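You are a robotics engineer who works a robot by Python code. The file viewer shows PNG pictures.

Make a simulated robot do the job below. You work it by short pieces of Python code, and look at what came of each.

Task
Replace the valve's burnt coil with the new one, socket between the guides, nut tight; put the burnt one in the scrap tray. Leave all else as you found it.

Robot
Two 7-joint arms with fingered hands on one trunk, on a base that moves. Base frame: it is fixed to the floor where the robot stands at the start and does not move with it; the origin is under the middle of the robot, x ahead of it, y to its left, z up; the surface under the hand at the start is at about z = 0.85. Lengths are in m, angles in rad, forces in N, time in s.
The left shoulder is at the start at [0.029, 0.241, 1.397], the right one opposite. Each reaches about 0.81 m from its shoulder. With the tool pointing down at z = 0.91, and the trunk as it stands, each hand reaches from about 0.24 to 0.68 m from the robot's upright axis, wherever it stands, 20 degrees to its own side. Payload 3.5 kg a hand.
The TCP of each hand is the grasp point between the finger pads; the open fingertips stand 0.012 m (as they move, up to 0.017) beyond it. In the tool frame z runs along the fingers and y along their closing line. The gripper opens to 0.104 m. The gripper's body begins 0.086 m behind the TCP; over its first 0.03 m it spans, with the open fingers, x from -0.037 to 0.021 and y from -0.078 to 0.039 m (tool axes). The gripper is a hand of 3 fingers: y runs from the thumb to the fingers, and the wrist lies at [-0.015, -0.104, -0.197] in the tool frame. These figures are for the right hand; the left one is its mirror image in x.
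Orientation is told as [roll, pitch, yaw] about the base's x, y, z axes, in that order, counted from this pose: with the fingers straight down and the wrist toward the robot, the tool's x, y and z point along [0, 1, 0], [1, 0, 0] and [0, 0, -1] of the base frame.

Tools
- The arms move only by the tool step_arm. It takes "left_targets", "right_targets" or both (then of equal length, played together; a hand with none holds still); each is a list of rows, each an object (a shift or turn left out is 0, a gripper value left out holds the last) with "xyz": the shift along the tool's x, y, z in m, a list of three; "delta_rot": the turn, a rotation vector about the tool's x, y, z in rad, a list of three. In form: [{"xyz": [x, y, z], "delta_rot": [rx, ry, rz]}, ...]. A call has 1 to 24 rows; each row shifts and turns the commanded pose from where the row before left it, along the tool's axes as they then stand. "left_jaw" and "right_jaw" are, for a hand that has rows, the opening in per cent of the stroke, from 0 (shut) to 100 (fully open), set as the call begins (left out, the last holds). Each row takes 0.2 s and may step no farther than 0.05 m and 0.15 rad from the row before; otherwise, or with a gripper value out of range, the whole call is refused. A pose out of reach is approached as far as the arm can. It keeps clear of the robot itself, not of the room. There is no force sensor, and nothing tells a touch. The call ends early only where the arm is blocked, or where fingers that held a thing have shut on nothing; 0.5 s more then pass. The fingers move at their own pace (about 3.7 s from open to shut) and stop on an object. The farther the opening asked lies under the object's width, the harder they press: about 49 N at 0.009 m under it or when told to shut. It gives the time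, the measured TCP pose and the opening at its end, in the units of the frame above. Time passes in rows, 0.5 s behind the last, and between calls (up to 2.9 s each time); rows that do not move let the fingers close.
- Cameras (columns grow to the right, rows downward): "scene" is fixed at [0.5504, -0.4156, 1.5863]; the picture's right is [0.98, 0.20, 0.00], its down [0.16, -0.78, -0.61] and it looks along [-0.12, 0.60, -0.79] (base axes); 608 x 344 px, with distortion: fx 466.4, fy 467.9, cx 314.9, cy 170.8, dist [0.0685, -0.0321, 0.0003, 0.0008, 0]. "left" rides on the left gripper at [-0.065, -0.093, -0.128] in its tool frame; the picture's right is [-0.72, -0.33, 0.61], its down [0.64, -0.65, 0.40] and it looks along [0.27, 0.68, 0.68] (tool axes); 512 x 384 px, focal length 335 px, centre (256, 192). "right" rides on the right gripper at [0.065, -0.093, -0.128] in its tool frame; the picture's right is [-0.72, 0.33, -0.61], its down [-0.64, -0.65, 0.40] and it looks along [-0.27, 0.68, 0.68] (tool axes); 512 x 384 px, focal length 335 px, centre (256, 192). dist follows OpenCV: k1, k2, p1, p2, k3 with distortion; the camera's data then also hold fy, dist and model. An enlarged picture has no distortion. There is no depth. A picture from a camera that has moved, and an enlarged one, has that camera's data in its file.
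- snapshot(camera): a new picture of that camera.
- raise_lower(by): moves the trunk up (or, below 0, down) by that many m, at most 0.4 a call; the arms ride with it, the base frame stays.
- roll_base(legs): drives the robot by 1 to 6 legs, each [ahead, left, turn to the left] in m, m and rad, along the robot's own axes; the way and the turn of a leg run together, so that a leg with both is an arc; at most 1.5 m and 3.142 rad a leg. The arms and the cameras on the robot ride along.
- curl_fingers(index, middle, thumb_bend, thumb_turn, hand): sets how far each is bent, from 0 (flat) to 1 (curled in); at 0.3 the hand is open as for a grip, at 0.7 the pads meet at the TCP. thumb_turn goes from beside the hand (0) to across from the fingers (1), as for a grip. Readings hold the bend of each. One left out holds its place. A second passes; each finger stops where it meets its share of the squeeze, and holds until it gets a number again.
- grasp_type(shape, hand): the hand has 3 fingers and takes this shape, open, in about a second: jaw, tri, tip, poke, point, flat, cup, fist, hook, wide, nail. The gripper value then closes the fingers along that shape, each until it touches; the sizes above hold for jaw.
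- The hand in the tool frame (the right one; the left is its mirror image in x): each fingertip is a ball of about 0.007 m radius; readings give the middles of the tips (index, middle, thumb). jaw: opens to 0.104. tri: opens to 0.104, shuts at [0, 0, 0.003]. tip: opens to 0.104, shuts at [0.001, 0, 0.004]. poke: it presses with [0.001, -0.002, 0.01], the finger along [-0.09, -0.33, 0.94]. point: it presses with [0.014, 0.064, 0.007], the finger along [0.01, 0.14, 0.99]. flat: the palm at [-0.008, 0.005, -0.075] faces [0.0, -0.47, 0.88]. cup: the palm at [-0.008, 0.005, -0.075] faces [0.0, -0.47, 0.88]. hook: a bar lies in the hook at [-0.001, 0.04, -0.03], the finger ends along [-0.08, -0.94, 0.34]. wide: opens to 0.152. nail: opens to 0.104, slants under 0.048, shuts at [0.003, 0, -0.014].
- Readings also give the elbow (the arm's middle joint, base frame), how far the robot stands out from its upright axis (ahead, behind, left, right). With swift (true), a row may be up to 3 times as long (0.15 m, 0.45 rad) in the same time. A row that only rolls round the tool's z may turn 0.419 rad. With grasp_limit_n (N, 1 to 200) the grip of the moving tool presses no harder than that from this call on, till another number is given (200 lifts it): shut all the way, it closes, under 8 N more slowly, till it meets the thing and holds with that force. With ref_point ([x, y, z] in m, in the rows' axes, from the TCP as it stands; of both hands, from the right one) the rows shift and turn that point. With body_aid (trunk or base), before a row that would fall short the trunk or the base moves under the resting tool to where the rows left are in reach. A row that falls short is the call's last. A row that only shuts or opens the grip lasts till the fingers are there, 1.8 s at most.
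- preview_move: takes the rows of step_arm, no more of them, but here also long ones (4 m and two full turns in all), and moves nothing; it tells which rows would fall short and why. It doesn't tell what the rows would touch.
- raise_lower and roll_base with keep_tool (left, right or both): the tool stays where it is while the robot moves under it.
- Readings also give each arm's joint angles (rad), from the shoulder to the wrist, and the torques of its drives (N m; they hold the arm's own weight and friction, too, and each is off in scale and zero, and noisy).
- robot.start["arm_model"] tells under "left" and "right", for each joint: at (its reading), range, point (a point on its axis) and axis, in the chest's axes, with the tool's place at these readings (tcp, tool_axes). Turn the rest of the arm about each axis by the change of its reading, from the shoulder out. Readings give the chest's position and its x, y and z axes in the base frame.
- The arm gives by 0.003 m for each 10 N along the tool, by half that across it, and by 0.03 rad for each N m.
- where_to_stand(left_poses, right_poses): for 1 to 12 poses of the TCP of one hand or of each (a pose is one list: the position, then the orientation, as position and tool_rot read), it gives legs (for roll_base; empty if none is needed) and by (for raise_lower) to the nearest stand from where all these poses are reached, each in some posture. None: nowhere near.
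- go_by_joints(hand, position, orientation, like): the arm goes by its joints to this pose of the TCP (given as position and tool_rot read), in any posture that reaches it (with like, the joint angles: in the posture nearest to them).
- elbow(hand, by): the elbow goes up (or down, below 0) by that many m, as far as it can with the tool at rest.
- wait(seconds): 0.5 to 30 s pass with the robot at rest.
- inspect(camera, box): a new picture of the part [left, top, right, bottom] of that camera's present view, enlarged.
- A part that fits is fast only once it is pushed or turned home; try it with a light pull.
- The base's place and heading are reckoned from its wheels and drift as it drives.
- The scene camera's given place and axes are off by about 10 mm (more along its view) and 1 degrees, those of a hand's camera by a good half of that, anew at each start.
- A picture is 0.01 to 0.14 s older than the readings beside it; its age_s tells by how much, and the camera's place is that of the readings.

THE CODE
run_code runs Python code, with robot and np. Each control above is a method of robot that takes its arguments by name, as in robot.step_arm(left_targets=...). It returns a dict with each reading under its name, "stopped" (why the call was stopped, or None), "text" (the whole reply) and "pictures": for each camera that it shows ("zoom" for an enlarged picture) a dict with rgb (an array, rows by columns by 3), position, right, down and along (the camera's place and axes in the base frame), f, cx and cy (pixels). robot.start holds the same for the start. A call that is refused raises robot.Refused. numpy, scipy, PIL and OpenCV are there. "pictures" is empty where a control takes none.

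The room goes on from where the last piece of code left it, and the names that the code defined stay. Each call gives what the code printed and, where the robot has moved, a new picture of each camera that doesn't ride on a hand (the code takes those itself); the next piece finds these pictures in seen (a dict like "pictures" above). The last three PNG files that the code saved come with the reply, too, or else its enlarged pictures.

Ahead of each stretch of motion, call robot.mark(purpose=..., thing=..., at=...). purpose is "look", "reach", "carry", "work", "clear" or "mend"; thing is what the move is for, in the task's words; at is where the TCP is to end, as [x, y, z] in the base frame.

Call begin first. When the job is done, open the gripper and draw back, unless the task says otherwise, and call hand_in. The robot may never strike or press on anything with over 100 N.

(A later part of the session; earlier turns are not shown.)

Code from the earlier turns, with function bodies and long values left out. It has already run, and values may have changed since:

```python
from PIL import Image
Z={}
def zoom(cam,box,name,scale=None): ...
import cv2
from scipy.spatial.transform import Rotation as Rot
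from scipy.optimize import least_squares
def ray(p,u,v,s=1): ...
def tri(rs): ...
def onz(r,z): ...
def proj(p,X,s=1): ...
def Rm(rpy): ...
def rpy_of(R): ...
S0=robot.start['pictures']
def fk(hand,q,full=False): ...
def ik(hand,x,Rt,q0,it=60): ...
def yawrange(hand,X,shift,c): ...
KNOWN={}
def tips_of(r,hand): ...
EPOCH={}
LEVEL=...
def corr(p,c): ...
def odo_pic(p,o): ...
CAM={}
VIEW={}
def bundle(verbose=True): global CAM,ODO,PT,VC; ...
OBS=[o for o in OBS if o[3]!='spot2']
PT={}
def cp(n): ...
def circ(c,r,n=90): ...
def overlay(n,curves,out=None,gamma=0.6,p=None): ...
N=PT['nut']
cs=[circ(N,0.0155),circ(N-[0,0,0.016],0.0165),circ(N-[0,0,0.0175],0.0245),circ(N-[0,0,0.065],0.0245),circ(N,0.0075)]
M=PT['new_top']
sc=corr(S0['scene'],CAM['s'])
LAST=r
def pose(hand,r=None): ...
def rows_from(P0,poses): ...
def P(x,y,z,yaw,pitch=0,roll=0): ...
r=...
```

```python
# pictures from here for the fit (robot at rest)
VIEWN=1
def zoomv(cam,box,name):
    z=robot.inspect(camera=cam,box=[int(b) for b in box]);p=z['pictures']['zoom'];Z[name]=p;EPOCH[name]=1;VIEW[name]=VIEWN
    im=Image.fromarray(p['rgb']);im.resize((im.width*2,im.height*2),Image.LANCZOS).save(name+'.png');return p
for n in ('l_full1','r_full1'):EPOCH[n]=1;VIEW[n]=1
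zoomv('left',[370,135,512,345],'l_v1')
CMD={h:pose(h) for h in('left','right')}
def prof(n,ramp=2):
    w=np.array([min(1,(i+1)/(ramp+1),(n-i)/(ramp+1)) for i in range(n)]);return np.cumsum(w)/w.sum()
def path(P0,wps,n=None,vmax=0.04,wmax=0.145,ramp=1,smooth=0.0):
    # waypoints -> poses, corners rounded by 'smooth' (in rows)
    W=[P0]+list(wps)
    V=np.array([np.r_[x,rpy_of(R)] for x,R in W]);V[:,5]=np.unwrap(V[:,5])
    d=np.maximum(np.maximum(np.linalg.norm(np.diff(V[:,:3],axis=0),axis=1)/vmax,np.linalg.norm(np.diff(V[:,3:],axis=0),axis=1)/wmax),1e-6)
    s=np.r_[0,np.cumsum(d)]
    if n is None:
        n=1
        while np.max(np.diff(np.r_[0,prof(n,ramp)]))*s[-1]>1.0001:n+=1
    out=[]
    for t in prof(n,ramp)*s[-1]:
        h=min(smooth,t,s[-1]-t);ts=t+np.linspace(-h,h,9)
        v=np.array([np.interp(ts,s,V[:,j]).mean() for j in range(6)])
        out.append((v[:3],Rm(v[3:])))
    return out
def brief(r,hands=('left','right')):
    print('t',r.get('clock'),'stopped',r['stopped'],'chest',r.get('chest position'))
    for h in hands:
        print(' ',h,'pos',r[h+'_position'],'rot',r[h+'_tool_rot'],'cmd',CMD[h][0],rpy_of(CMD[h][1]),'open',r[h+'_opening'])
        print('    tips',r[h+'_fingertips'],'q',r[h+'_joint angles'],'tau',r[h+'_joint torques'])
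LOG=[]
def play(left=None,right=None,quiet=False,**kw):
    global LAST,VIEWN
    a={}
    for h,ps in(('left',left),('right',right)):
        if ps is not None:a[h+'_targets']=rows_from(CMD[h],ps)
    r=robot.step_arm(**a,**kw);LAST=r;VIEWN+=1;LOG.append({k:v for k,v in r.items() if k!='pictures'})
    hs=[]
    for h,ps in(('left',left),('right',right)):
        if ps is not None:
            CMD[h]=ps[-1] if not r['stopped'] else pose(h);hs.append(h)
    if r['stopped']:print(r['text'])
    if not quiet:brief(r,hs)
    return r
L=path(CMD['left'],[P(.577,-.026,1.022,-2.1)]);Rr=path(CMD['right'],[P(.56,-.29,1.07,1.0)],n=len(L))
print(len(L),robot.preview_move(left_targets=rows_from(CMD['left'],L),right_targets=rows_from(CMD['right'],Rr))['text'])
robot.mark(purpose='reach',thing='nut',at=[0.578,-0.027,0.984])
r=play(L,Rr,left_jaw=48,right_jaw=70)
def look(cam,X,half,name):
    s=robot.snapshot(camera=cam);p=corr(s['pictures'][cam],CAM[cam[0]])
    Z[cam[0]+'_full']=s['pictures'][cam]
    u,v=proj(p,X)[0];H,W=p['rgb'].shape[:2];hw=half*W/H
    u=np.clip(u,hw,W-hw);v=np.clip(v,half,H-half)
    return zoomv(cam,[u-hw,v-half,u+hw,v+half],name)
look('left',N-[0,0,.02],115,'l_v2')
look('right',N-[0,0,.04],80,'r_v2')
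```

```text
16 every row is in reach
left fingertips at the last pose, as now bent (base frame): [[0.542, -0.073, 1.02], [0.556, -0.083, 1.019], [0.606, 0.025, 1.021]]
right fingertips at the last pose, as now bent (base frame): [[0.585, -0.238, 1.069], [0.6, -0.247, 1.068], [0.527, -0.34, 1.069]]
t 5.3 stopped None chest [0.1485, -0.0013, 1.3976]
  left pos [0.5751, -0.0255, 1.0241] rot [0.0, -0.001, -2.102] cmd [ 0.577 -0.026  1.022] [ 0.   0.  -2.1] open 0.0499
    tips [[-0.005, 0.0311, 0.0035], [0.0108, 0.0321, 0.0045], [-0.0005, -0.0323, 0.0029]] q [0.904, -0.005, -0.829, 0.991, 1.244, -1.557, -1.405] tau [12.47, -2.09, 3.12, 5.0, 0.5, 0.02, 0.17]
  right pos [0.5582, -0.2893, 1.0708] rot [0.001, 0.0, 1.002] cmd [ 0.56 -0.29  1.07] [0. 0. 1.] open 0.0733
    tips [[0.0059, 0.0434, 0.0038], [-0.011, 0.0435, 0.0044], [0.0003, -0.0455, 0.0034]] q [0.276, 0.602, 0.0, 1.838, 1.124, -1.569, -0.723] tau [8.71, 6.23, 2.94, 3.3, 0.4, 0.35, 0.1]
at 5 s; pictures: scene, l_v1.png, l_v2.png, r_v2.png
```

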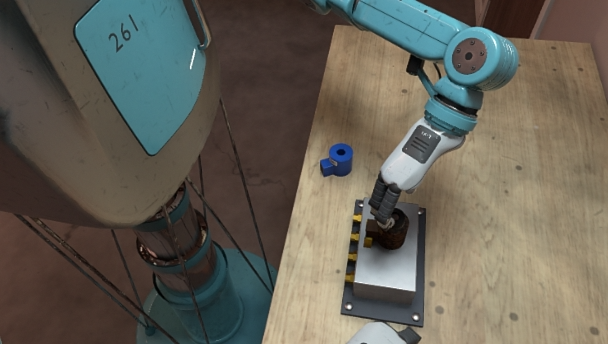

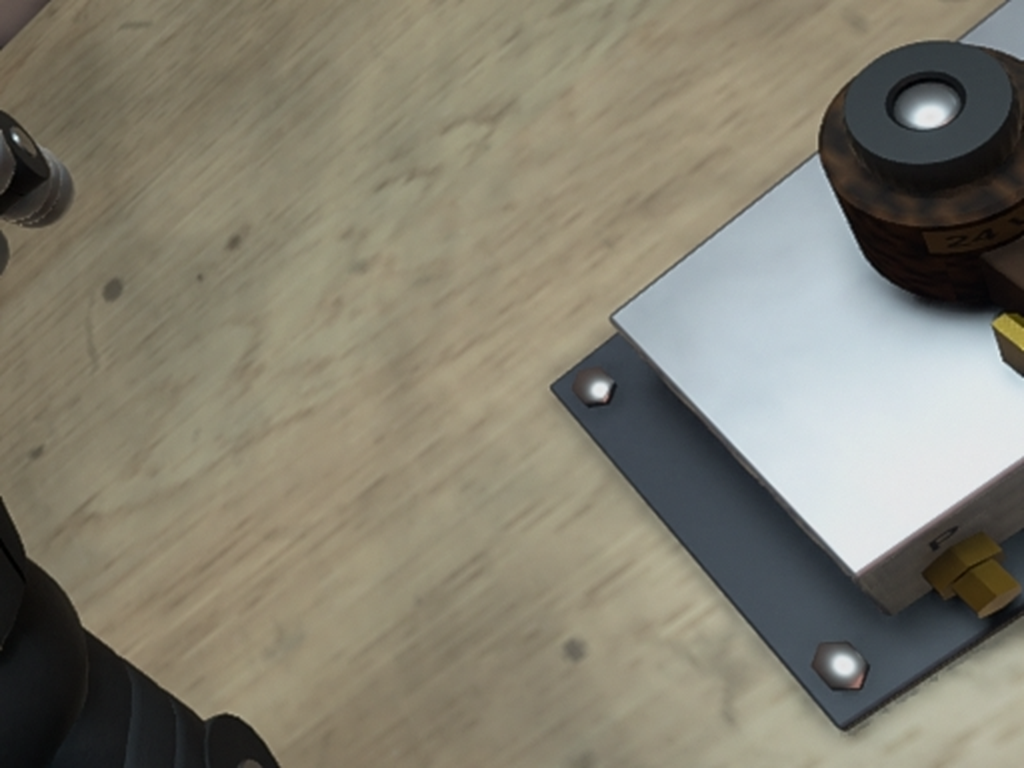

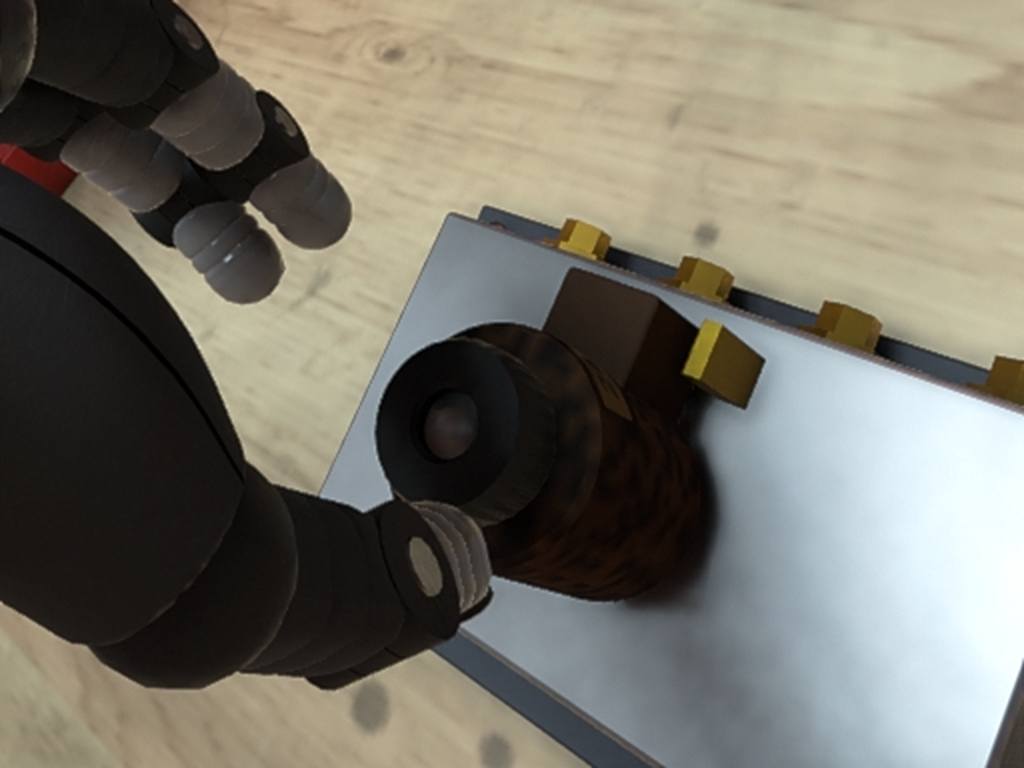

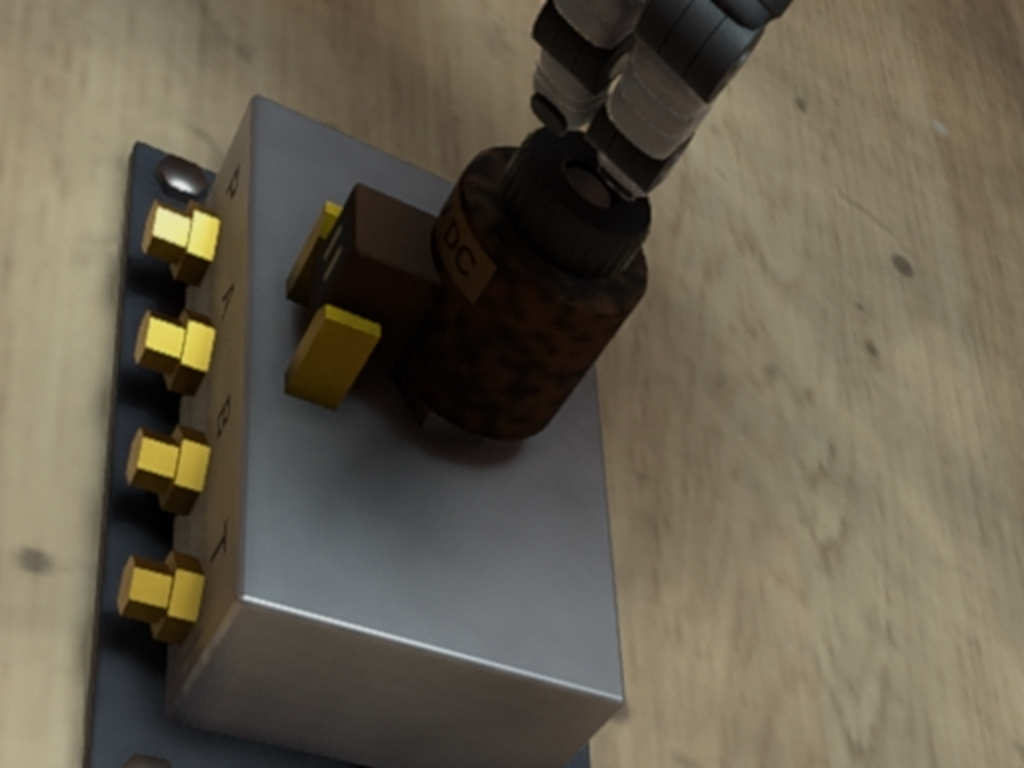

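```python
import inspect as _i
OBS+=[('l_v1',926,102,'nut',1.5),('l_v1',611,318,'blk_bl',1.5),('l_v1',854,575,'blk_fl',1.5),('l_v1',550,387,'pl_bl',1.5),('l_v1',843,729,'pl_fl',2),
 ('r_full1',103,376,'blk_br',1.5),('r_full1',164,429,'pl_br',1.5),
 ('l_v2',444,424,'nut',2),('l_v2',448,212,'blk_fr',1.5),('l_v2',484,205,'pl_fr',1.5),('l_v2',706,235,'spot1',2),('l_v2',721,323,'guideL_top_front_out',1.5),('l_v2',765,360,'guideL_bot_front_out',1.5),('l_v2',571,267,'sock_top_R',2.5),('l_v2',660,298,'sock_top_L',2.5),
 ('r_v2',255,95,'blk_fl',1.5),('r_v2',241,598,'blk_fr',1.5),('r_v2',624,701,'blk_br',1.5),('r_v2',136,141,'pl_fl',1.5),('r_v2',34,560,'spot1',2),('r_v2',357,184,'sock_top_L',2.5),('r_v2',285,392,'guideR_bot_front_out',1.5),('r_v2',326,319,'guideR_top_front_out',2),('r_v2',380,337,'guideR_top_back_out',2)]
# fingertips as points fixed to the hand: (picture,u,v,point in base frame by the same readings,sigma)
TIP=[(o[0],o[1],o[2],KNOWN[o[3]][0],o[4]) for o in OBS if o[3] in KNOWN and o[0][0]!='s']
OBS=[o for o in OBS if not(o[3] in KNOWN and o[0][0]!='s')]
T=tips_of(LAST,'left');TIP+=[('l_v2',311,208,T[0],5),('l_v2',244,263,T[1],5)]
x,R=pose('left');print(R.T@(Z['l_v2']['position']-x));x,R=pose('left',robot.start);print(R.T@(Z['l_all']['position']-x))
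CUR=1
def bundle(verbose=True):
    global CAM,PT,ODO,VC
    names=sorted({o[3] for o in OBS if o[3] not in KNOWN})
    X0=[]
    for n in names:
        rs=[ray(cp(o[0]),o[1],o[2],2) for o in OBS if o[3]==n]
        X0.append(PT[n] if n in PT else (tri(rs)[0] if len(rs)>1 else onz(rs[0],0.85)))
    views=sorted({(o[0][0],VIEW.get(o[0],0)) for o in OBS if o[0][0]!='s'})
    nv=len(views)
    x0=np.r_[CAM['s'],CAM['l'],CAM['r'],np.zeros(3+6*nv),np.ravel(X0)]
    def res(x):
        C={'s':x[:6],'l':x[6:12],'r':x[12:18]};od=x[18:21];V=dict(zip(views,x[21:21+6*nv].reshape(-1,6)))
        P=dict(zip(names,x[21+6*nv:].reshape(-1,3)));out=[];cache={}
        for n,u,v,k,s in OBS:
            if n not in cache:
                p=corr(Z[n],C[n[0]])
                if n[0]!='s':
                    p=corr(p,V[(n[0],VIEW.get(n,0))])
                    if EPOCH.get(n,0)!=CUR:p=odo_pic(p,od)
                cache[n]=p
            if k in KNOWN:
                X,e=KNOWN[k]
                if e!=CUR:X=Rot.from_rotvec([0,0,od[2]]).apply(X)+[od[0],od[1],0]
            else:X=P[k]
            out+=list((proj(cache[n],X,2)[0]-[u,v])/s)
        for n,u,v,X,s in TIP:out+=list((proj(corr(Z[n],C[n[0]]),X,2)[0]-[u,v])/s)
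        for L in LEVEL:
            zs=np.array([P[k][2] for k in L]);out+=list((zs-zs.mean())/0.0003)
        out+=list(C['s']/[.012,.012,.012,.007,.007,.012])
        for c in 'lr':out+=list(C[c]/[.007,.007,.007,.004,.004,.006])
        out+=list(od/[.004,.004,.006])
        for v in V.values():out+=list(v/[.0015,.0015,.0015,.001,.001,.001])
        return np.array(out)
    s=least_squares(res,x0,x_scale=0.01)
    cov=np.linalg.inv(s.jac.T@s.jac);sd=np.sqrt(np.diag(cov))
    x=s.x;CAM={'s':x[:6],'l':x[6:12],'r':x[12:18]};ODO=x[18:21];PT=dict(zip(names,x[21+6*nv:].reshape(-1,3)))
    VC=dict(zip(views,x[21:21+6*nv].reshape(-1,6)))
    print('cost',s.cost,'n',len(s.fun),CAM,'odo',ODO)
    for i,o in enumerate(OBS+TIP):
        if np.abs(s.fun[2*i:2*i+2]).max()>1.8:print('  res',o,s.fun[2*i:2*i+2])
    for n,e in zip(names,sd[21+6*nv:].reshape(-1,3)):
        if verbose is True or n in verbose:print(n,PT[n],e)
bundle()
def cpv(n): return corr(cp(n),VC.get((n[0],VIEW.get(n,0)),np.zeros(6)))
for n,h in(('l_v2','left'),('r_v2','right')):
    d=cpv(n)['position']-cp(n)['position'];print(n,d,'true tcp',pose(h)[0]+d,'minus cmd',pose(h)[0]+d-CMD[h][0])
for n in('l_v1','r_full1'):print(n,cpv(n)['position']-cp(n)['position'])
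Image.fromarray(Z['l_full']['rgb']).resize((1024,768),Image.LANCZOS).save('left.png')
Image.fromarray(Z['r_full']['rgb']).resize((1024,768),Image.LANCZOS).save('right.png')
```

```text
[-0.063  -0.0929 -0.1274]
[-0.0655 -0.0935 -0.127 ]
cost 34.19239972382771 n 241 {'s': array([-0.003 , -0.0209,  0.0088, -0.0019, -0.0027,  0.    ]), 'l': array([ 0.0016,  0.0063, -0.0027, -0.0039, -0.005 , -0.0067]), 'r': array([ 0.004 ,  0.0018,  0.0033,  0.0008,  0.0026, -0.0068])} odo [ 0.0005  0.0001 -0.0017]
  res ('l_v2', 244, 263, array([ 0.5681, -0.0587,  1.0196]), 5) [ 2.108  -0.0147]
blk_bl [0.6179 0.0515 0.9117] [0.0009 0.0009 0.0012]
blk_br [ 0.6237 -0.1064  0.9119] [0.0008 0.0007 0.0012]
blk_fl [0.5254 0.0476 0.9118] [0.0008 0.0008 0.0012]
blk_fr [ 0.5311 -0.1098  0.912 ] [0.0007 0.0007 0.0012]
guideL_bot_front_out [ 0.5358 -0.0128  0.9121] [0.0007 0.0007 0.0012]
guideL_top_front_out [ 0.5355 -0.0129  0.9391] [0.0007 0.0007 0.0011]
guideR_bot_front_out [ 0.5372 -0.0485  0.9121] [0.0007 0.0007 0.0012]
guideR_top_back_out [ 0.5491 -0.0481  0.9389] [0.0007 0.0007 0.0011]
guideR_top_front_out [ 0.537  -0.0486  0.9388] [0.0007 0.0007 0.0011]
new_sock_bot_R [0.4388 0.1217 0.8505] [0.001  0.001  0.0015]
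new_sock_top_L [0.4278 0.1396 0.8785] [0.001  0.0011 0.0017]
new_sock_top_R [0.4386 0.1216 0.8793] [0.001  0.001  0.0016]
new_top [0.4668 0.1517 0.8993] [0.001  0.0011 0.0014]
nut [ 0.5773 -0.0291  0.9878] [0.0007 0.0007 0.001 ]
pl_bl [0.6375 0.0825 0.8573] [0.0011 0.001  0.0015]
pl_br [ 0.6462 -0.1359  0.8572] [0.001  0.0008 0.0015]
pl_fl [0.5085 0.0772 0.8573] [0.0009 0.0009 0.0015]
pl_fr [ 0.5168 -0.1408  0.8572] [0.0008 0.0008 0.0015]
sock_top_L [ 0.5374 -0.02    0.9529] [0.0007 0.0007 0.0011]
sock_top_R [ 0.5381 -0.0413  0.9529] [0.0007 0.0007 0.0011]
spot1 [ 0.5003 -0.0685  0.8505] [0.0008 0.0007 0.0015]
l_v2 [-0.0004 -0.0002 -0.0003] true tcp [ 0.5747 -0.0257  1.0238] minus cmd [-0.0023  0.0003  0.0018]
r_v2 [ 0.0002 -0.0004 -0.0009] true tcp [ 0.5584 -0.2897  1.0699] minus cmd [-0.0016  0.0003 -0.0001]
l_v1 [-0.0003  0.0007  0.0006]
r_full1 [ 0.0005 -0.0001  0.0002]
at 5 s; pictures: left.png, right.png
```

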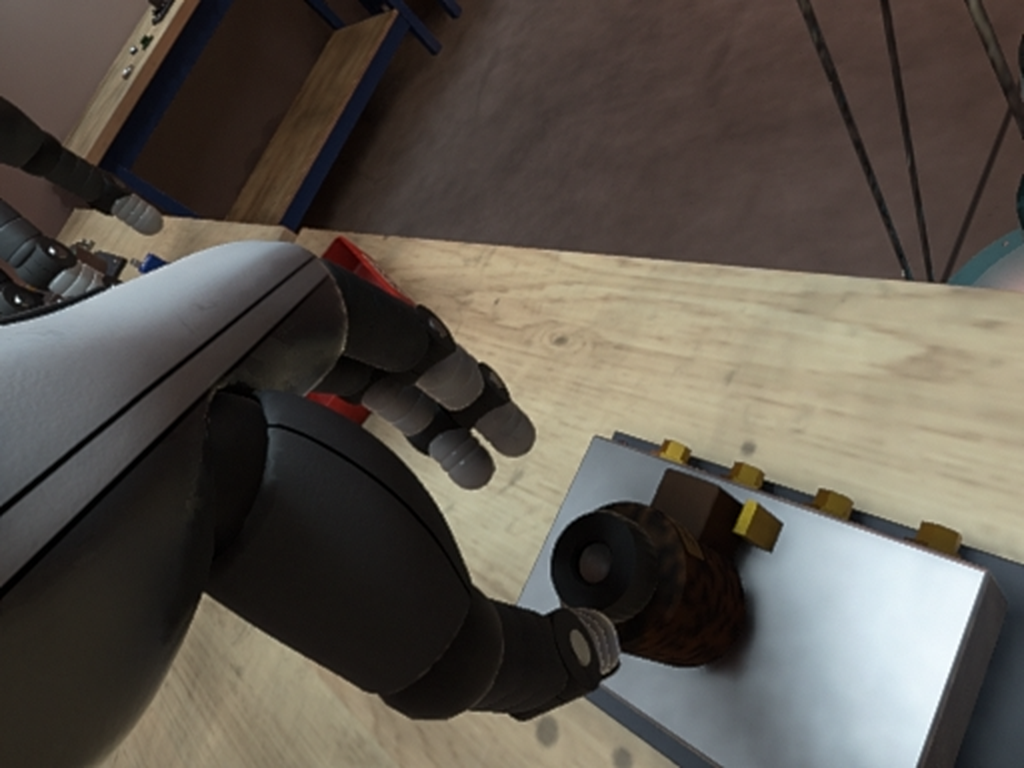

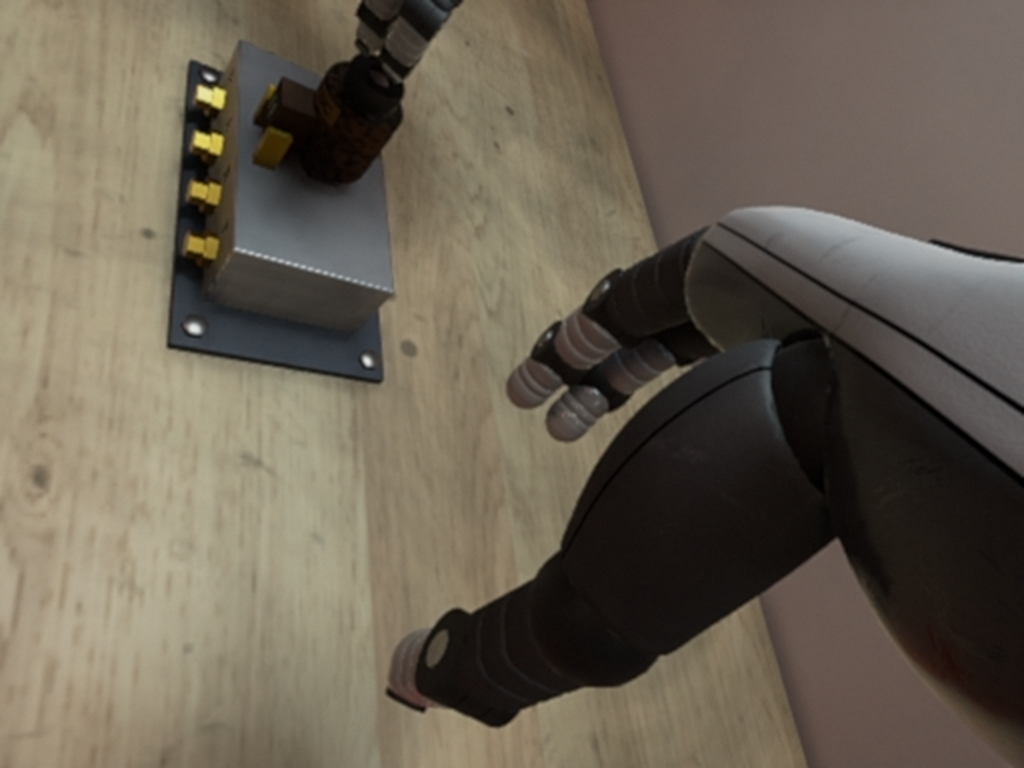

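```python
def orth(A):
    u,s,v=np.linalg.svd(A);return u@v
ANOM={'l':orth(np.array([[-.7191,-.3259,.6137],[.6406,-.6532,.4038],[.2693,.6836,.6785]]).T),'r':orth(np.array([[-.7191,.3259,-.6137],[-.6406,-.6532,.4038],[-.2693,.6836,.6785]]).T)}
CNOM={'l':np.array([-.065,-.093,-.128]),'r':np.array([.065,-.093,-.128])}
def tcp_from(p,c):
    A=np.array([p['right'],p['down'],p['along']]).T;R=A@ANOM[c].T;return p['position']-R@CNOM[c],R
def tip_obs(n,u,v,t,s):
    x,R=tcp_from(Z[n],n[0]);return (n,u,v,x+R@np.array(t),s)
st=robot.start
TIP=[tip_obs('l_tips',657,400,st['left_fingertips'][0],10),tip_obs('l_tips',503,543,st['left_fingertips'][1],10),
     tip_obs('r_tips',292,405,st['right_fingertips'][0],11),tip_obs('r_tips',463,571,st['right_fingertips'][1],11),
     tip_obs('l_v2',311,208,LAST['left_fingertips'][0],5),tip_obs('l_v2',244,263,LAST['left_fingertips'][1],5)]
Z['r_full2']=Z['r_full'];Z['l_full2']=Z['l_full']
for n in('r_full2','l_full2'):EPOCH[n]=1;VIEW[n]=VIEWN
TIP+=[tip_obs('r_full2',529,387,LAST['right_fingertips'][0],2.5),tip_obs('r_full2',567,420,LAST['right_fingertips'][1],2.5)]
OBS+=[('r_full2',167,344,'pl_fr',1.5),('r_full2',384,377,'pl_br',1.5),('r_full2',39,477,'knot',2),('l_full2',562,341,'knot',2),('r_full2',409,348,'spot3',1.5),('l_full2',546,732,'spot3',1.5),('s_all',866,570,'spot3',2),('r_full1',137,362,'spot3',1.5)]
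bundle(['nut','new_top','spot1'])
for n in('l_all','l_v1','l_v2','r_all','r_full1','r_v2'):
    x,R=tcp_from(Z[n],n[0]);x2,R2=tcp_from(corr(Z[n],VC[(n[0],VIEW.get(n,0))]),n[0]);print(n,x,rpy_of(R),x2,rpy_of(R2))
```

```text
cost 35.93773010270834 n 261 {'s': array([-0.003 , -0.021 ,  0.009 , -0.0017, -0.0027,  0.0002]), 'l': array([ 0.0025,  0.0066, -0.003 , -0.004 , -0.0042, -0.0065]), 'r': array([ 0.0036,  0.0019,  0.0032,  0.0007,  0.0024, -0.007 ])} odo [ 0.0007  0.0001 -0.0017]
  res ('r_full2', 384, 377, 'pl_br', 1.5) [0.3718 2.3002]
new_top [0.4669 0.152  0.899 ] [0.001  0.001  0.0014]
nut [ 0.5774 -0.0288  0.9875] [0.0007 0.0006 0.0009]
spot1 [ 0.5004 -0.0683  0.8501] [0.0008 0.0007 0.0014]
l_all [0.3927 0.116  1.1332] [-0.0003  0.0002  0.0014] [0.3932 0.1156 1.1334] [-0.0006 -0.0002  0.0009]
l_v1 [0.5343 0.1137 1.1319] [-0.0017  0.0007 -0.0021] [0.5341 0.1144 1.1326] [-0.0014  0.0009 -0.0013]
l_v2 [ 0.5765 -0.0267  1.0235] [-0.0015 -0.0021 -2.1019] [ 0.5757 -0.0266  1.023 ] [-0.002  -0.0019 -2.1024]
r_all [ 0.4416 -0.2214  1.0775] [-0.0004 -0.0002  0.0014] [ 0.4408 -0.2212  1.078 ] [ 0.0002 -0.0004  0.0019]
r_full1 [ 0.5803 -0.2224  1.0781] [-0.0011  0.0006  0.0015] [ 0.5809 -0.2226  1.0784] [-0.0012  0.0001  0.0014]
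r_v2 [ 0.5584 -0.2892  1.0727] [ 0.0022 -0.0011  1.0018] [ 0.5587 -0.2899  1.0719] [ 0.0016 -0.0005  1.0013]
at 5 s; pictures: none, as the robot has not moved
```

```python
CMD['left']=(np.array([0.5758,-0.0263,1.0232]),Rm([-0.001,-0.002,-2.102]))
CMD['right']=(np.array([0.5586,-0.2897,1.0714]),Rm([0.001,-0.001,1.002]))
AX=PT['nut'].copy();GL=np.array([0.002,0,0])
def nutpose(yaw,z):
    R=Rm([0,0,yaw]);return np.array([AX[0],AX[1],z])-R@GL,R
r=play(path(CMD['left'],[nutpose(-2.1,1.0),nutpose(-2.1,0.9855)],vmax=0.015))
look('left',AX-[0,0,.01],90,'l_v3')
r=play([CMD['left']],left_jaw=20,grasp_limit_n=40)
look('left',AX-[0,0,.01],90,'l_v4')
look('right',AX-[0,0,.01],36,'r_v4')
```

```text
t 6.7 stopped None chest [0.1486, -0.0014, 1.3976]
  left pos [0.5766, -0.0284, 0.9848] rot [0.006, 0.004, -2.099] cmd [ 0.5757 -0.0278  0.9855] [ 0.   0.  -2.1] open 0.0499
    tips [[-0.005, 0.0311, 0.0035], [0.0108, 0.0321, 0.0045], [-0.0005, -0.0323, 0.0029]] q [0.902, -0.023, -0.904, 0.862, 1.279, -1.452, -1.497] tau [12.54, -2.15, 3.4, 4.9, 0.52, -0.12, 0.15]
t 7.8 stopped None chest [0.1483, -0.0017, 1.3977]
  left pos [0.5768, -0.0287, 0.9848] rot [0.006, 0.002, -2.099] cmd [ 0.5757 -0.0278  0.9855] [ 0.   0.  -2.1] open 0.0301
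    tips [[-0.0052, 0.0203, 0.0038], [0.0107, 0.0234, 0.0034], [0.0002, -0.0216, 0.003]] q [0.901, -0.023, -0.902, 0.864, 1.279, -1.452, -1.497] tau [12.8, -0.67, 3.04, 3.99, -0.03, -0.13, 0.02]
at 8 s; pictures: scene, l_v3.png, l_v4.png, r_v4.png
```

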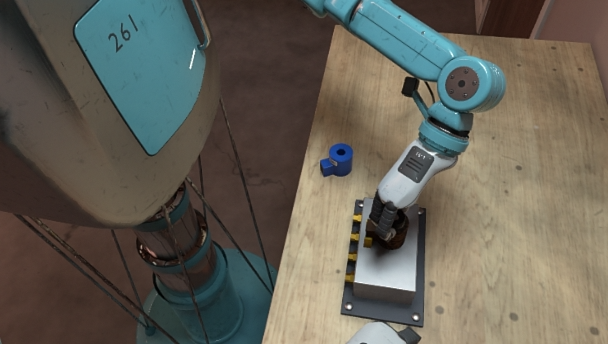

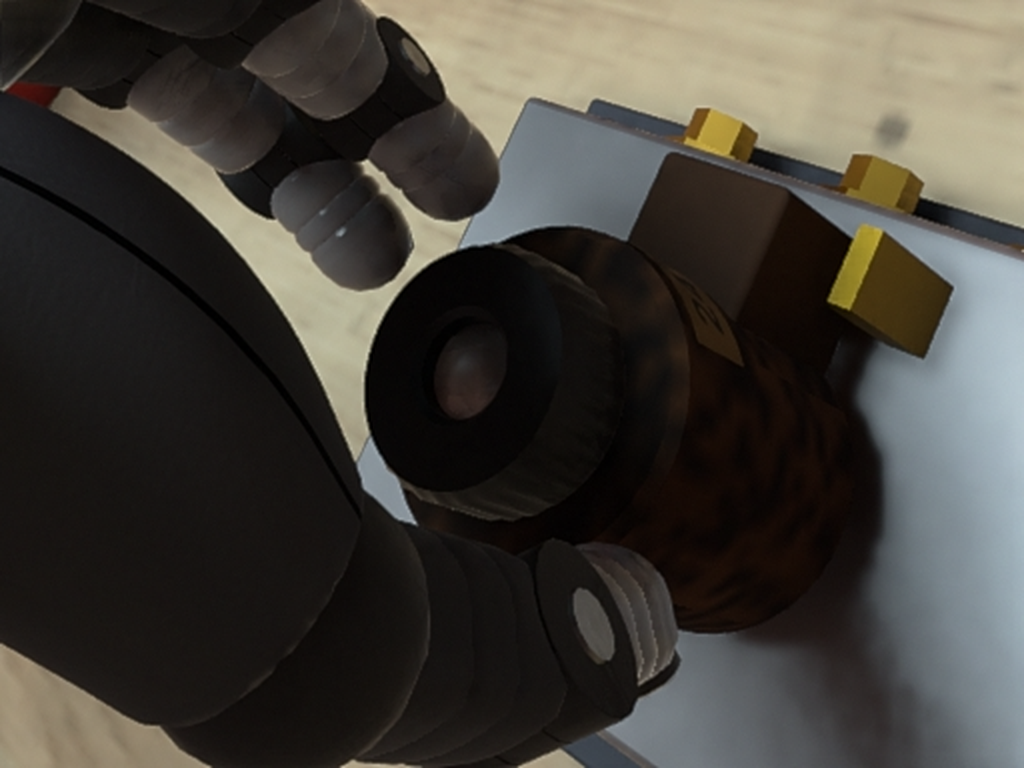

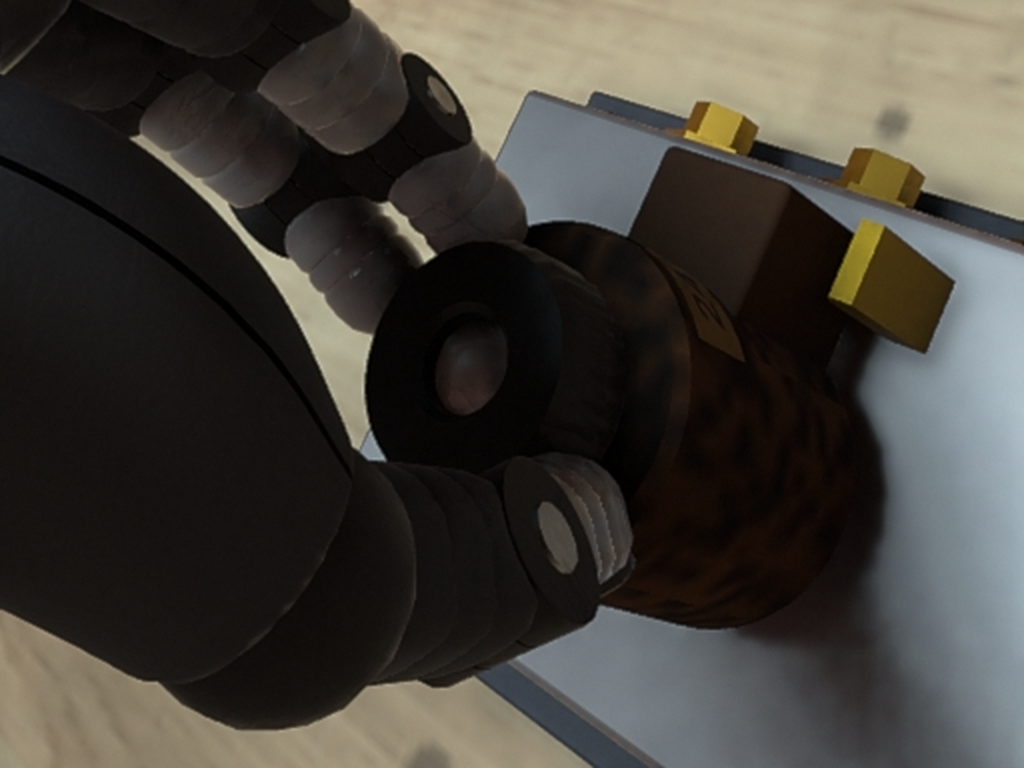

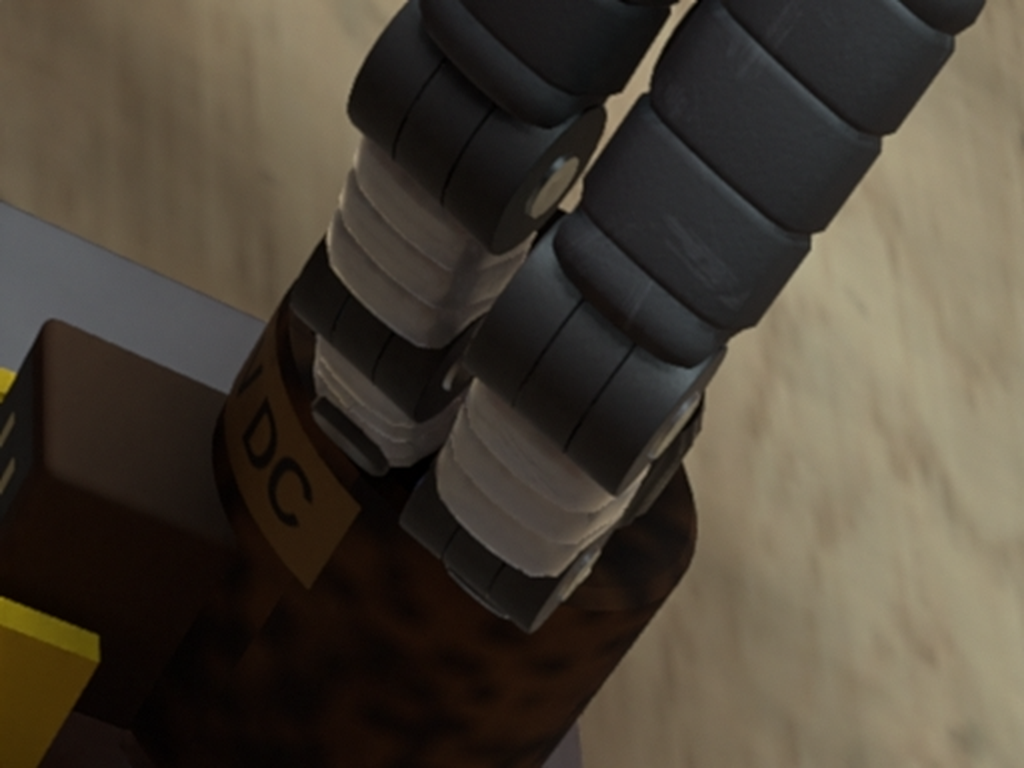

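```python
OBS+=[('l_v4',463,360,'nut',3),('l_v4',529,90,'blk_fr',2),('l_v4',593,92,'pl_fr',2),('l_v4',893,121,'spot1',2),('l_v4',884,224,'guideL_top_front_out',2),('l_v4',956,283,'guideL_bot_front_out',2),('l_v4',671,147,'sock_top_R',3),('l_v4',792,186,'sock_top_L',3)]
bundle(['nut'])
def in_tool(n,X):
    x,R=tcp_from(corr(Z[n],VC.get((n[0],VIEW[n]),np.zeros(6))),n[0]);print('tcp',x,rpy_of(R));return R.T@(X-x)
print(in_tool('l_v4',PT['nut']))
N=PT['nut']
x,R=tcp_from(corr(Z['l_v4'],VC[('l',VIEW['l_v4'])]),'l')
overlay('l_v4',[circ(N,0.015),circ(N-[0,0,0.001],0.016),circ(N-[0,0,0.0135],0.016),circ(N-[0,0,0.016],0.0232),circ(N,0.0072),x+np.array(LAST['left_fingertips'])@R.T],gamma=0.45,p=cpv('l_v4'))
```

```text
cost 38.161322533031424 n 283 {'s': array([-0.0028, -0.0217,  0.0086, -0.0013, -0.0025,  0.0003]), 'l': array([ 0.0027,  0.0073, -0.0032, -0.0041, -0.0042, -0.0066]), 'r': array([ 0.0039,  0.0018,  0.0029,  0.0007,  0.0024, -0.007 ])} odo [ 0.0006 -0.0003 -0.0012]
  res ('r_full2', 384, 377, 'pl_br', 1.5) [0.3917 2.2744]
nut [ 0.5772 -0.029   0.9878] [0.0006 0.0006 0.0008]
tcp [ 0.5759 -0.029   0.9852] [ 0.0052  0.002  -2.099 ]
[ 0.0011 -0.0007 -0.0026]
at 8 s; pictures: l_v4_o.png
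```

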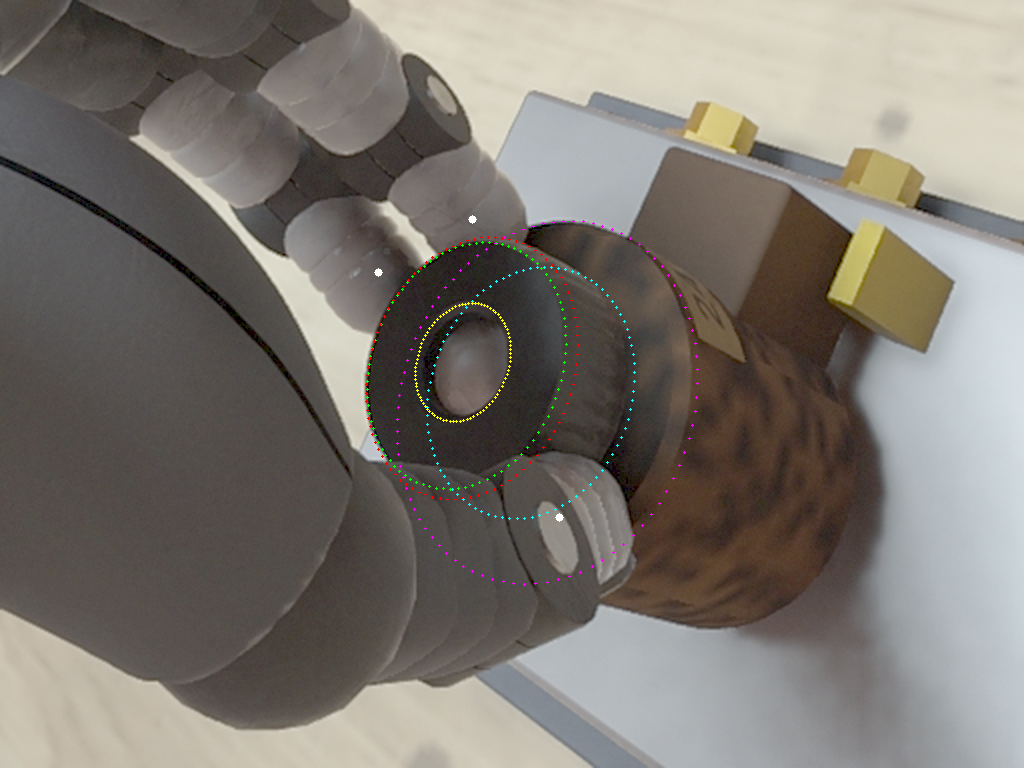

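```python
AX=PT['nut'].copy();GL=np.array([0.0015,0,0])
def turn(y0,y1,z0,z1,wmax=0.148,ramp=1):
    n=1
    while np.max(np.diff(np.r_[0,prof(n,ramp)]))*abs(y1-y0)>wmax:n+=1
    return [nutpose(y0+(y1-y0)*t,z0+(z1-z0)*t) for t in prof(n,ramp)]
ps=turn(-2.1,1.1,0.9855,0.9865);print(len(ps),robot.preview_move(left_targets=rows_from(CMD['left'],ps))['text'])
robot.mark(purpose='work',thing='nut',at=ps[-1][0].tolist())
r=play(ps)
look('left',AX-[0,0,.01],90,'l_v5')
look('right',AX-[0,0,.01],36,'r_v5')
```

```text
23 every row is in reach
left fingertips at the last pose, as now bent (base frame): [[0.593, -0.014, 0.981], [0.579, -0.004, 0.981], [0.569, -0.049, 0.982]]
t 13.0 stopped None chest [0.148, -0.0011, 1.3975]
  left pos [0.578, -0.0285, 0.986] rot [-0.007, -0.003, 1.104] cmd [ 0.5786 -0.0297  0.9865] [0.  0.  1.1] open 0.0246
    tips [[-0.0064, 0.0197, 0.0032], [0.011, 0.0184, 0.0023], [-0.0006, -0.0209, 0.0026]] q [0.888, -0.279, -1.3, 0.953, 0.234, -1.915, 2.187] tau [10.3, -4.8, 3.03, 3.43, -0.65, 0.4, 0.16]
at 13 s; pictures: scene, l_v5.png, r_v5.png
```

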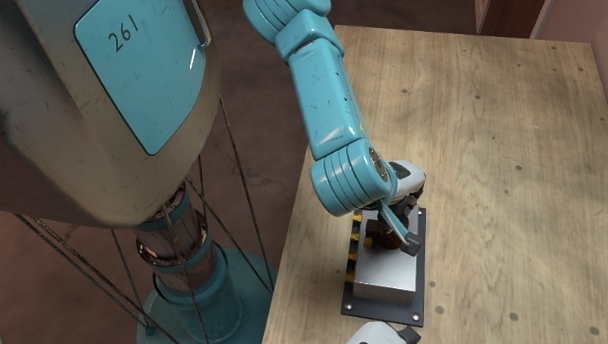

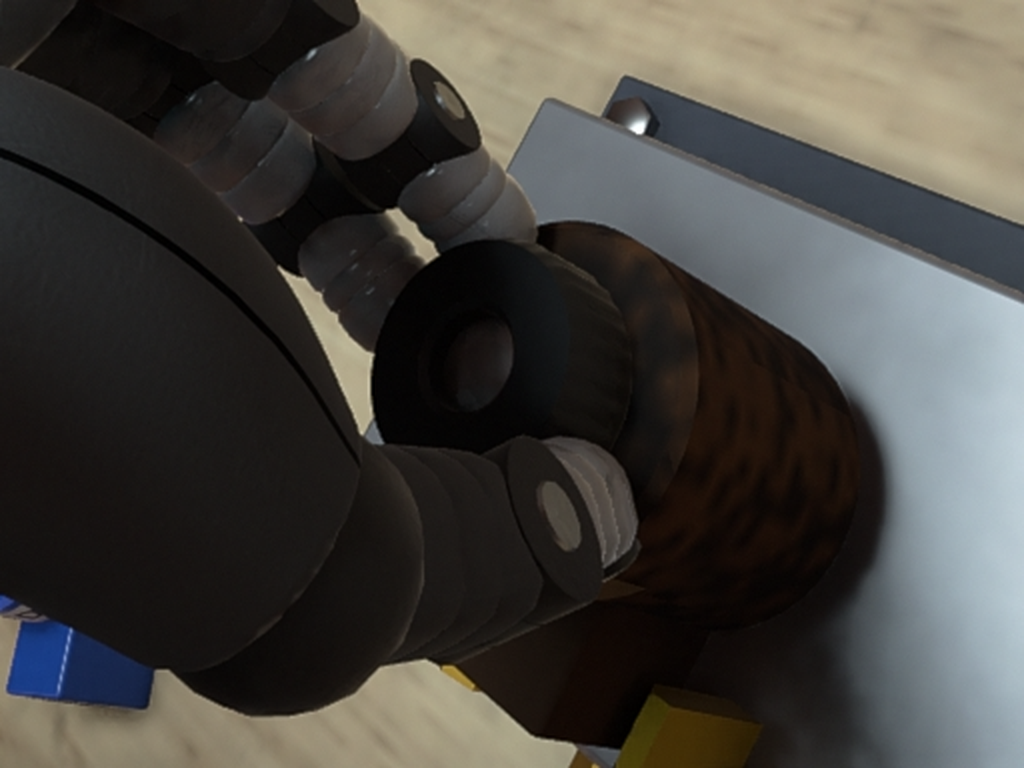

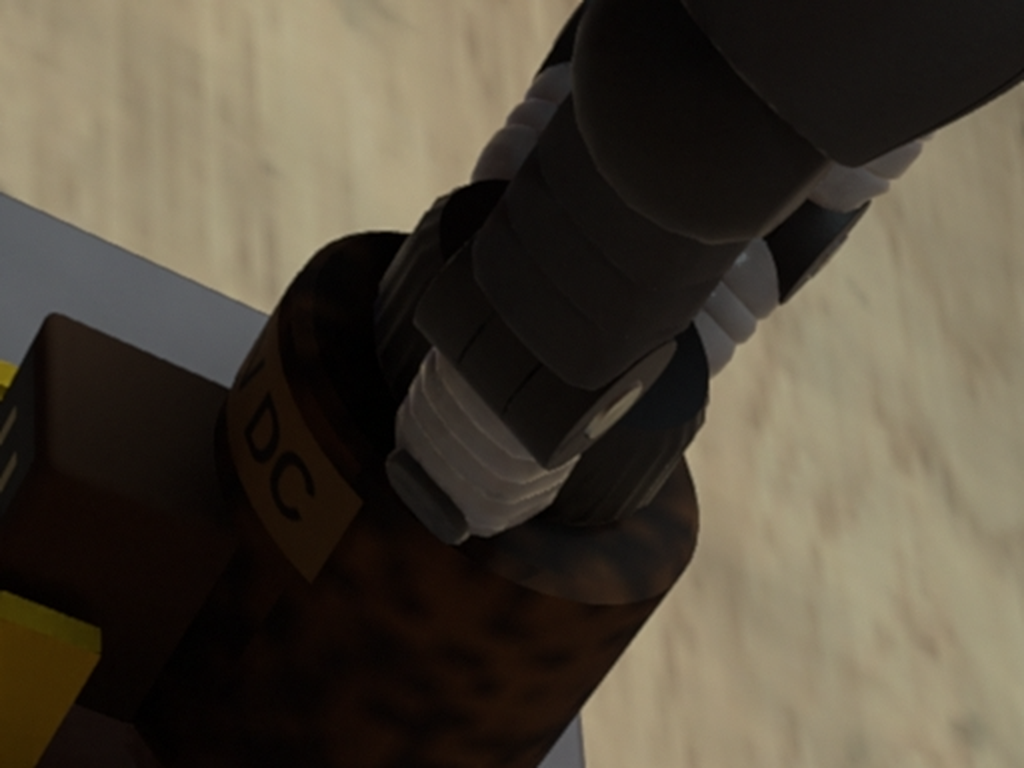

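```python
def bright(n,g=0.45,box=None):
    im=Image.fromarray(Z[n]['rgb']);im=im.resize((im.width*2,im.height*2),Image.LANCZOS)
    if box:im=im.crop(box)
    return Image.fromarray((255*np.clip(np.array(im)/160.,0,1)**g).astype(np.uint8))
def side(ims,name,scale=1):
    W=sum(i.width for i in ims);o=Image.new('RGB',(W,ims[0].height));x=0
    for i in ims:o.paste(i,(x,0));x+=i.width
    o.resize((int(o.width*scale),int(o.height*scale)),Image.LANCZOS).save(name+'.png')
side([bright(n,0.5,(350,200,720,560)) for n in('l_v4','l_v5')],'cmp',2)
OBS+=[('l_v5',548,97,'blk_bl',2),('l_v5',624,75,'pl_bl',2)]
look('left',AX-[0,0,.005],40,'l_v5b');bright('l_v5b').save('l_v5b.png')
```

```text
at 13 s; pictures: cmp.png, l_v5b.png
```

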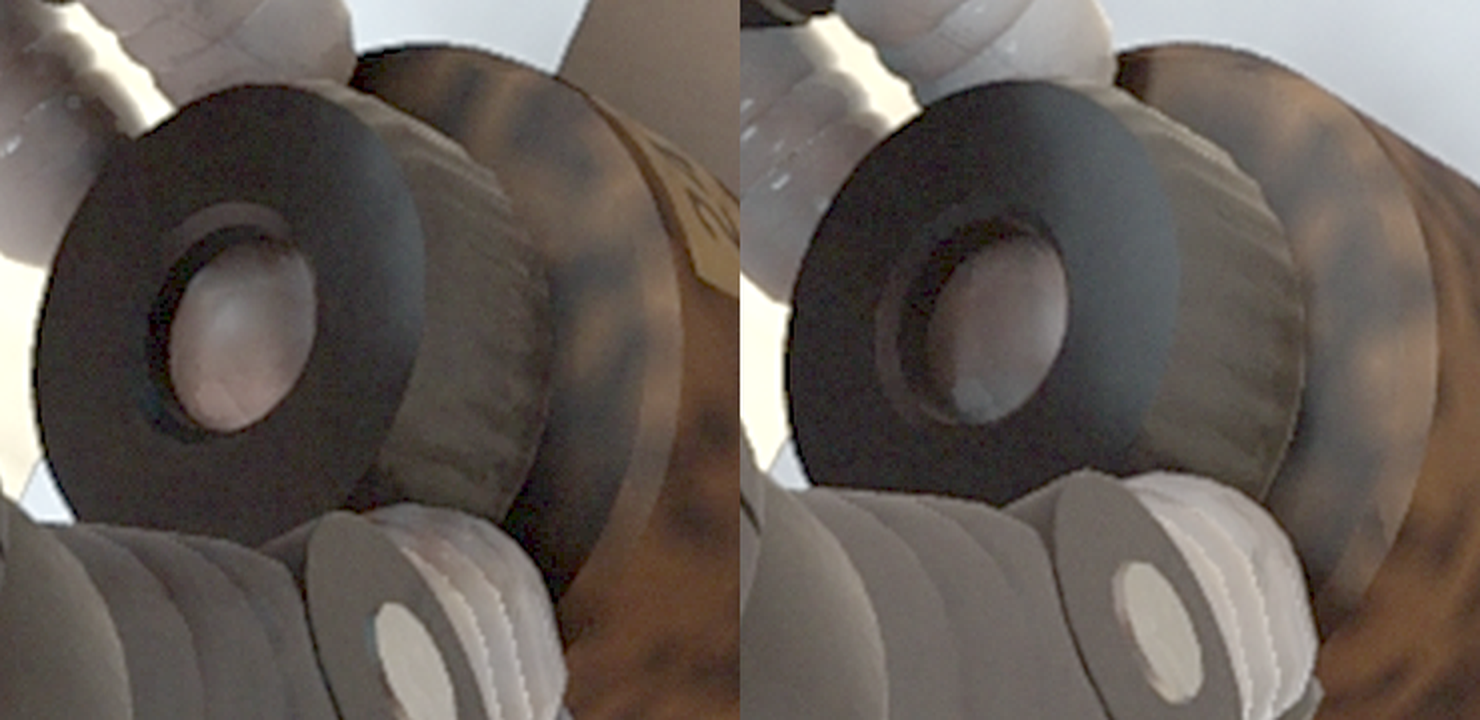

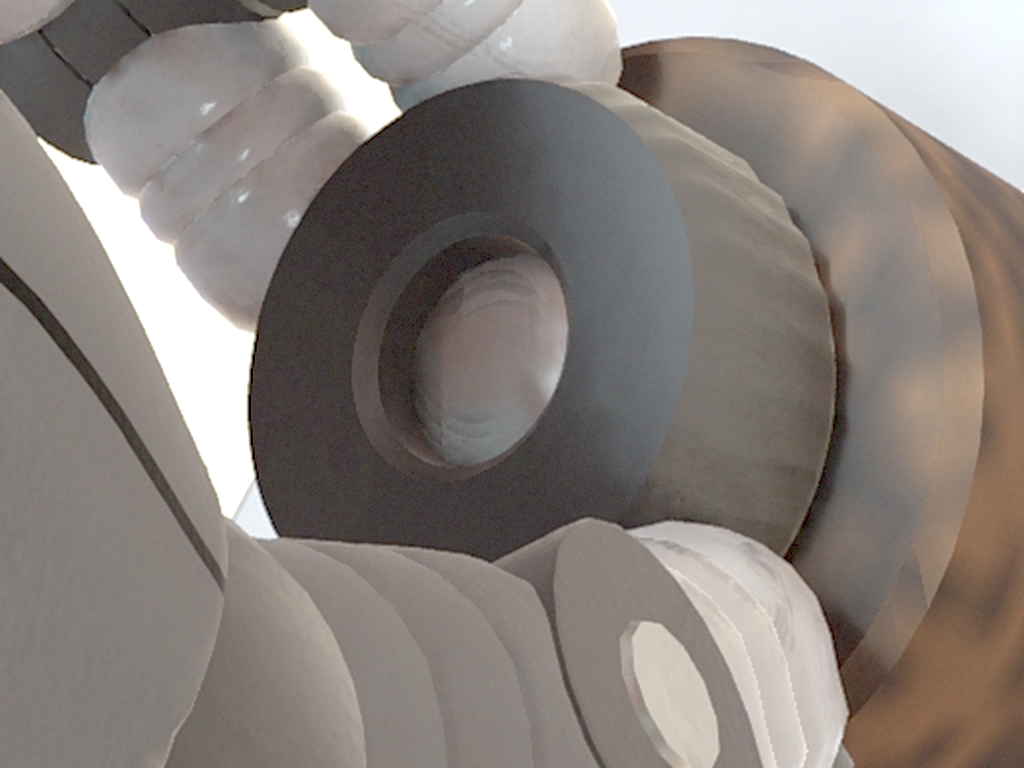

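```python
def swing(y1,z1,jaw=43,wmax=0.33):
    # open, roll back round the tool's z, end on the nut's axis
    x0,R=CMD['left'];y0=rpy_of(R)[2];sg=np.sign(y1-y0);x1=nutpose(y1,z1)[0];xm=(x0+x1)/2
    ya,yb=y0+sg*0.14,y1-sg*0.14;n=int(np.ceil(abs(yb-ya)/wmax))
    ps=[CMD['left']]+[(xm,Rm([0,0,y])) for y in np.linspace(ya,yb,n+1)]+[nutpose(y1,z1)]
    t=robot.preview_move(left_targets=rows_from(CMD['left'],ps))['text']
    assert 'every row' in t,t
    return play(ps,left_jaw=jaw)
def rows_from(P0,poses):
    rows=[];x,R=P0
    for x1,R1 in poses:
        rows.append({'xyz':(np.round(R.T@(x1-x),7)+0.0).tolist(),'delta_rot':(np.round(Rot.from_matrix(R.T@R1).as_rotvec(),7)+0.0).tolist()});x,R=x1,R1
    return rows
robot.mark(purpose='work',thing='nut',at=nutpose(1.1,0.9885)[0].tolist())
r=swing(-2.1,0.9858)
if not r['stopped']:
    look('left',AX-[0,0,.005],40,'l_v6');bright('l_v6').save('l_v6.png')
    r=play([CMD['left']]+turn(-2.1,1.1,0.9858,0.9885),left_jaw=20,grasp_limit_n=25)
    look('left',AX-[0,0,.005],40,'l_v7');bright('l_v7').save('l_v7.png')
    look('right',AX-[0,0,.01],36,'r_v7');bright('r_v7').save('r_v7.png')
```

```text
t 17.1 stopped None chest [0.1482, -0.0008, 1.3974]
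  left pos [0.5766, -0.0269, 0.9851] rot [0.002, -0.001, -2.1] cmd [ 0.5759 -0.0283  0.9858] [ 0.   0.  -2.1] open 0.0442
    tips [[-0.0063, 0.0294, 0.0046], [0.0109, 0.0291, 0.0042], [0.0, -0.0305, 0.0033]] q [1.18, 0.068, -1.592, 0.855, 1.963, -1.143, -1.518] tau [14.06, -2.03, 4.27, 2.24, 0.45, -0.01, 0.21]
t 22.9 stopped None chest [0.1481, -0.0007, 1.3975]
  left pos [0.5785, -0.0293, 0.9865] rot [-0.008, -0.003, 1.099] cmd [ 0.5786 -0.0297  0.9885] [0.  0.  1.1] open 0.0244
    tips [[-0.0063, 0.0189, 0.0043], [0.0103, 0.019, 0.0029], [0.0005, -0.0202, 0.0031]] q [1.009, -0.257, -1.513, 0.958, 0.513, -1.866, 2.313] tau [14.17, -4.19, 3.94, 3.42, -1.6, 0.05, 0.38]
at 23 s; pictures: scene, l_v6.png, l_v7.png, r_v7.png
```

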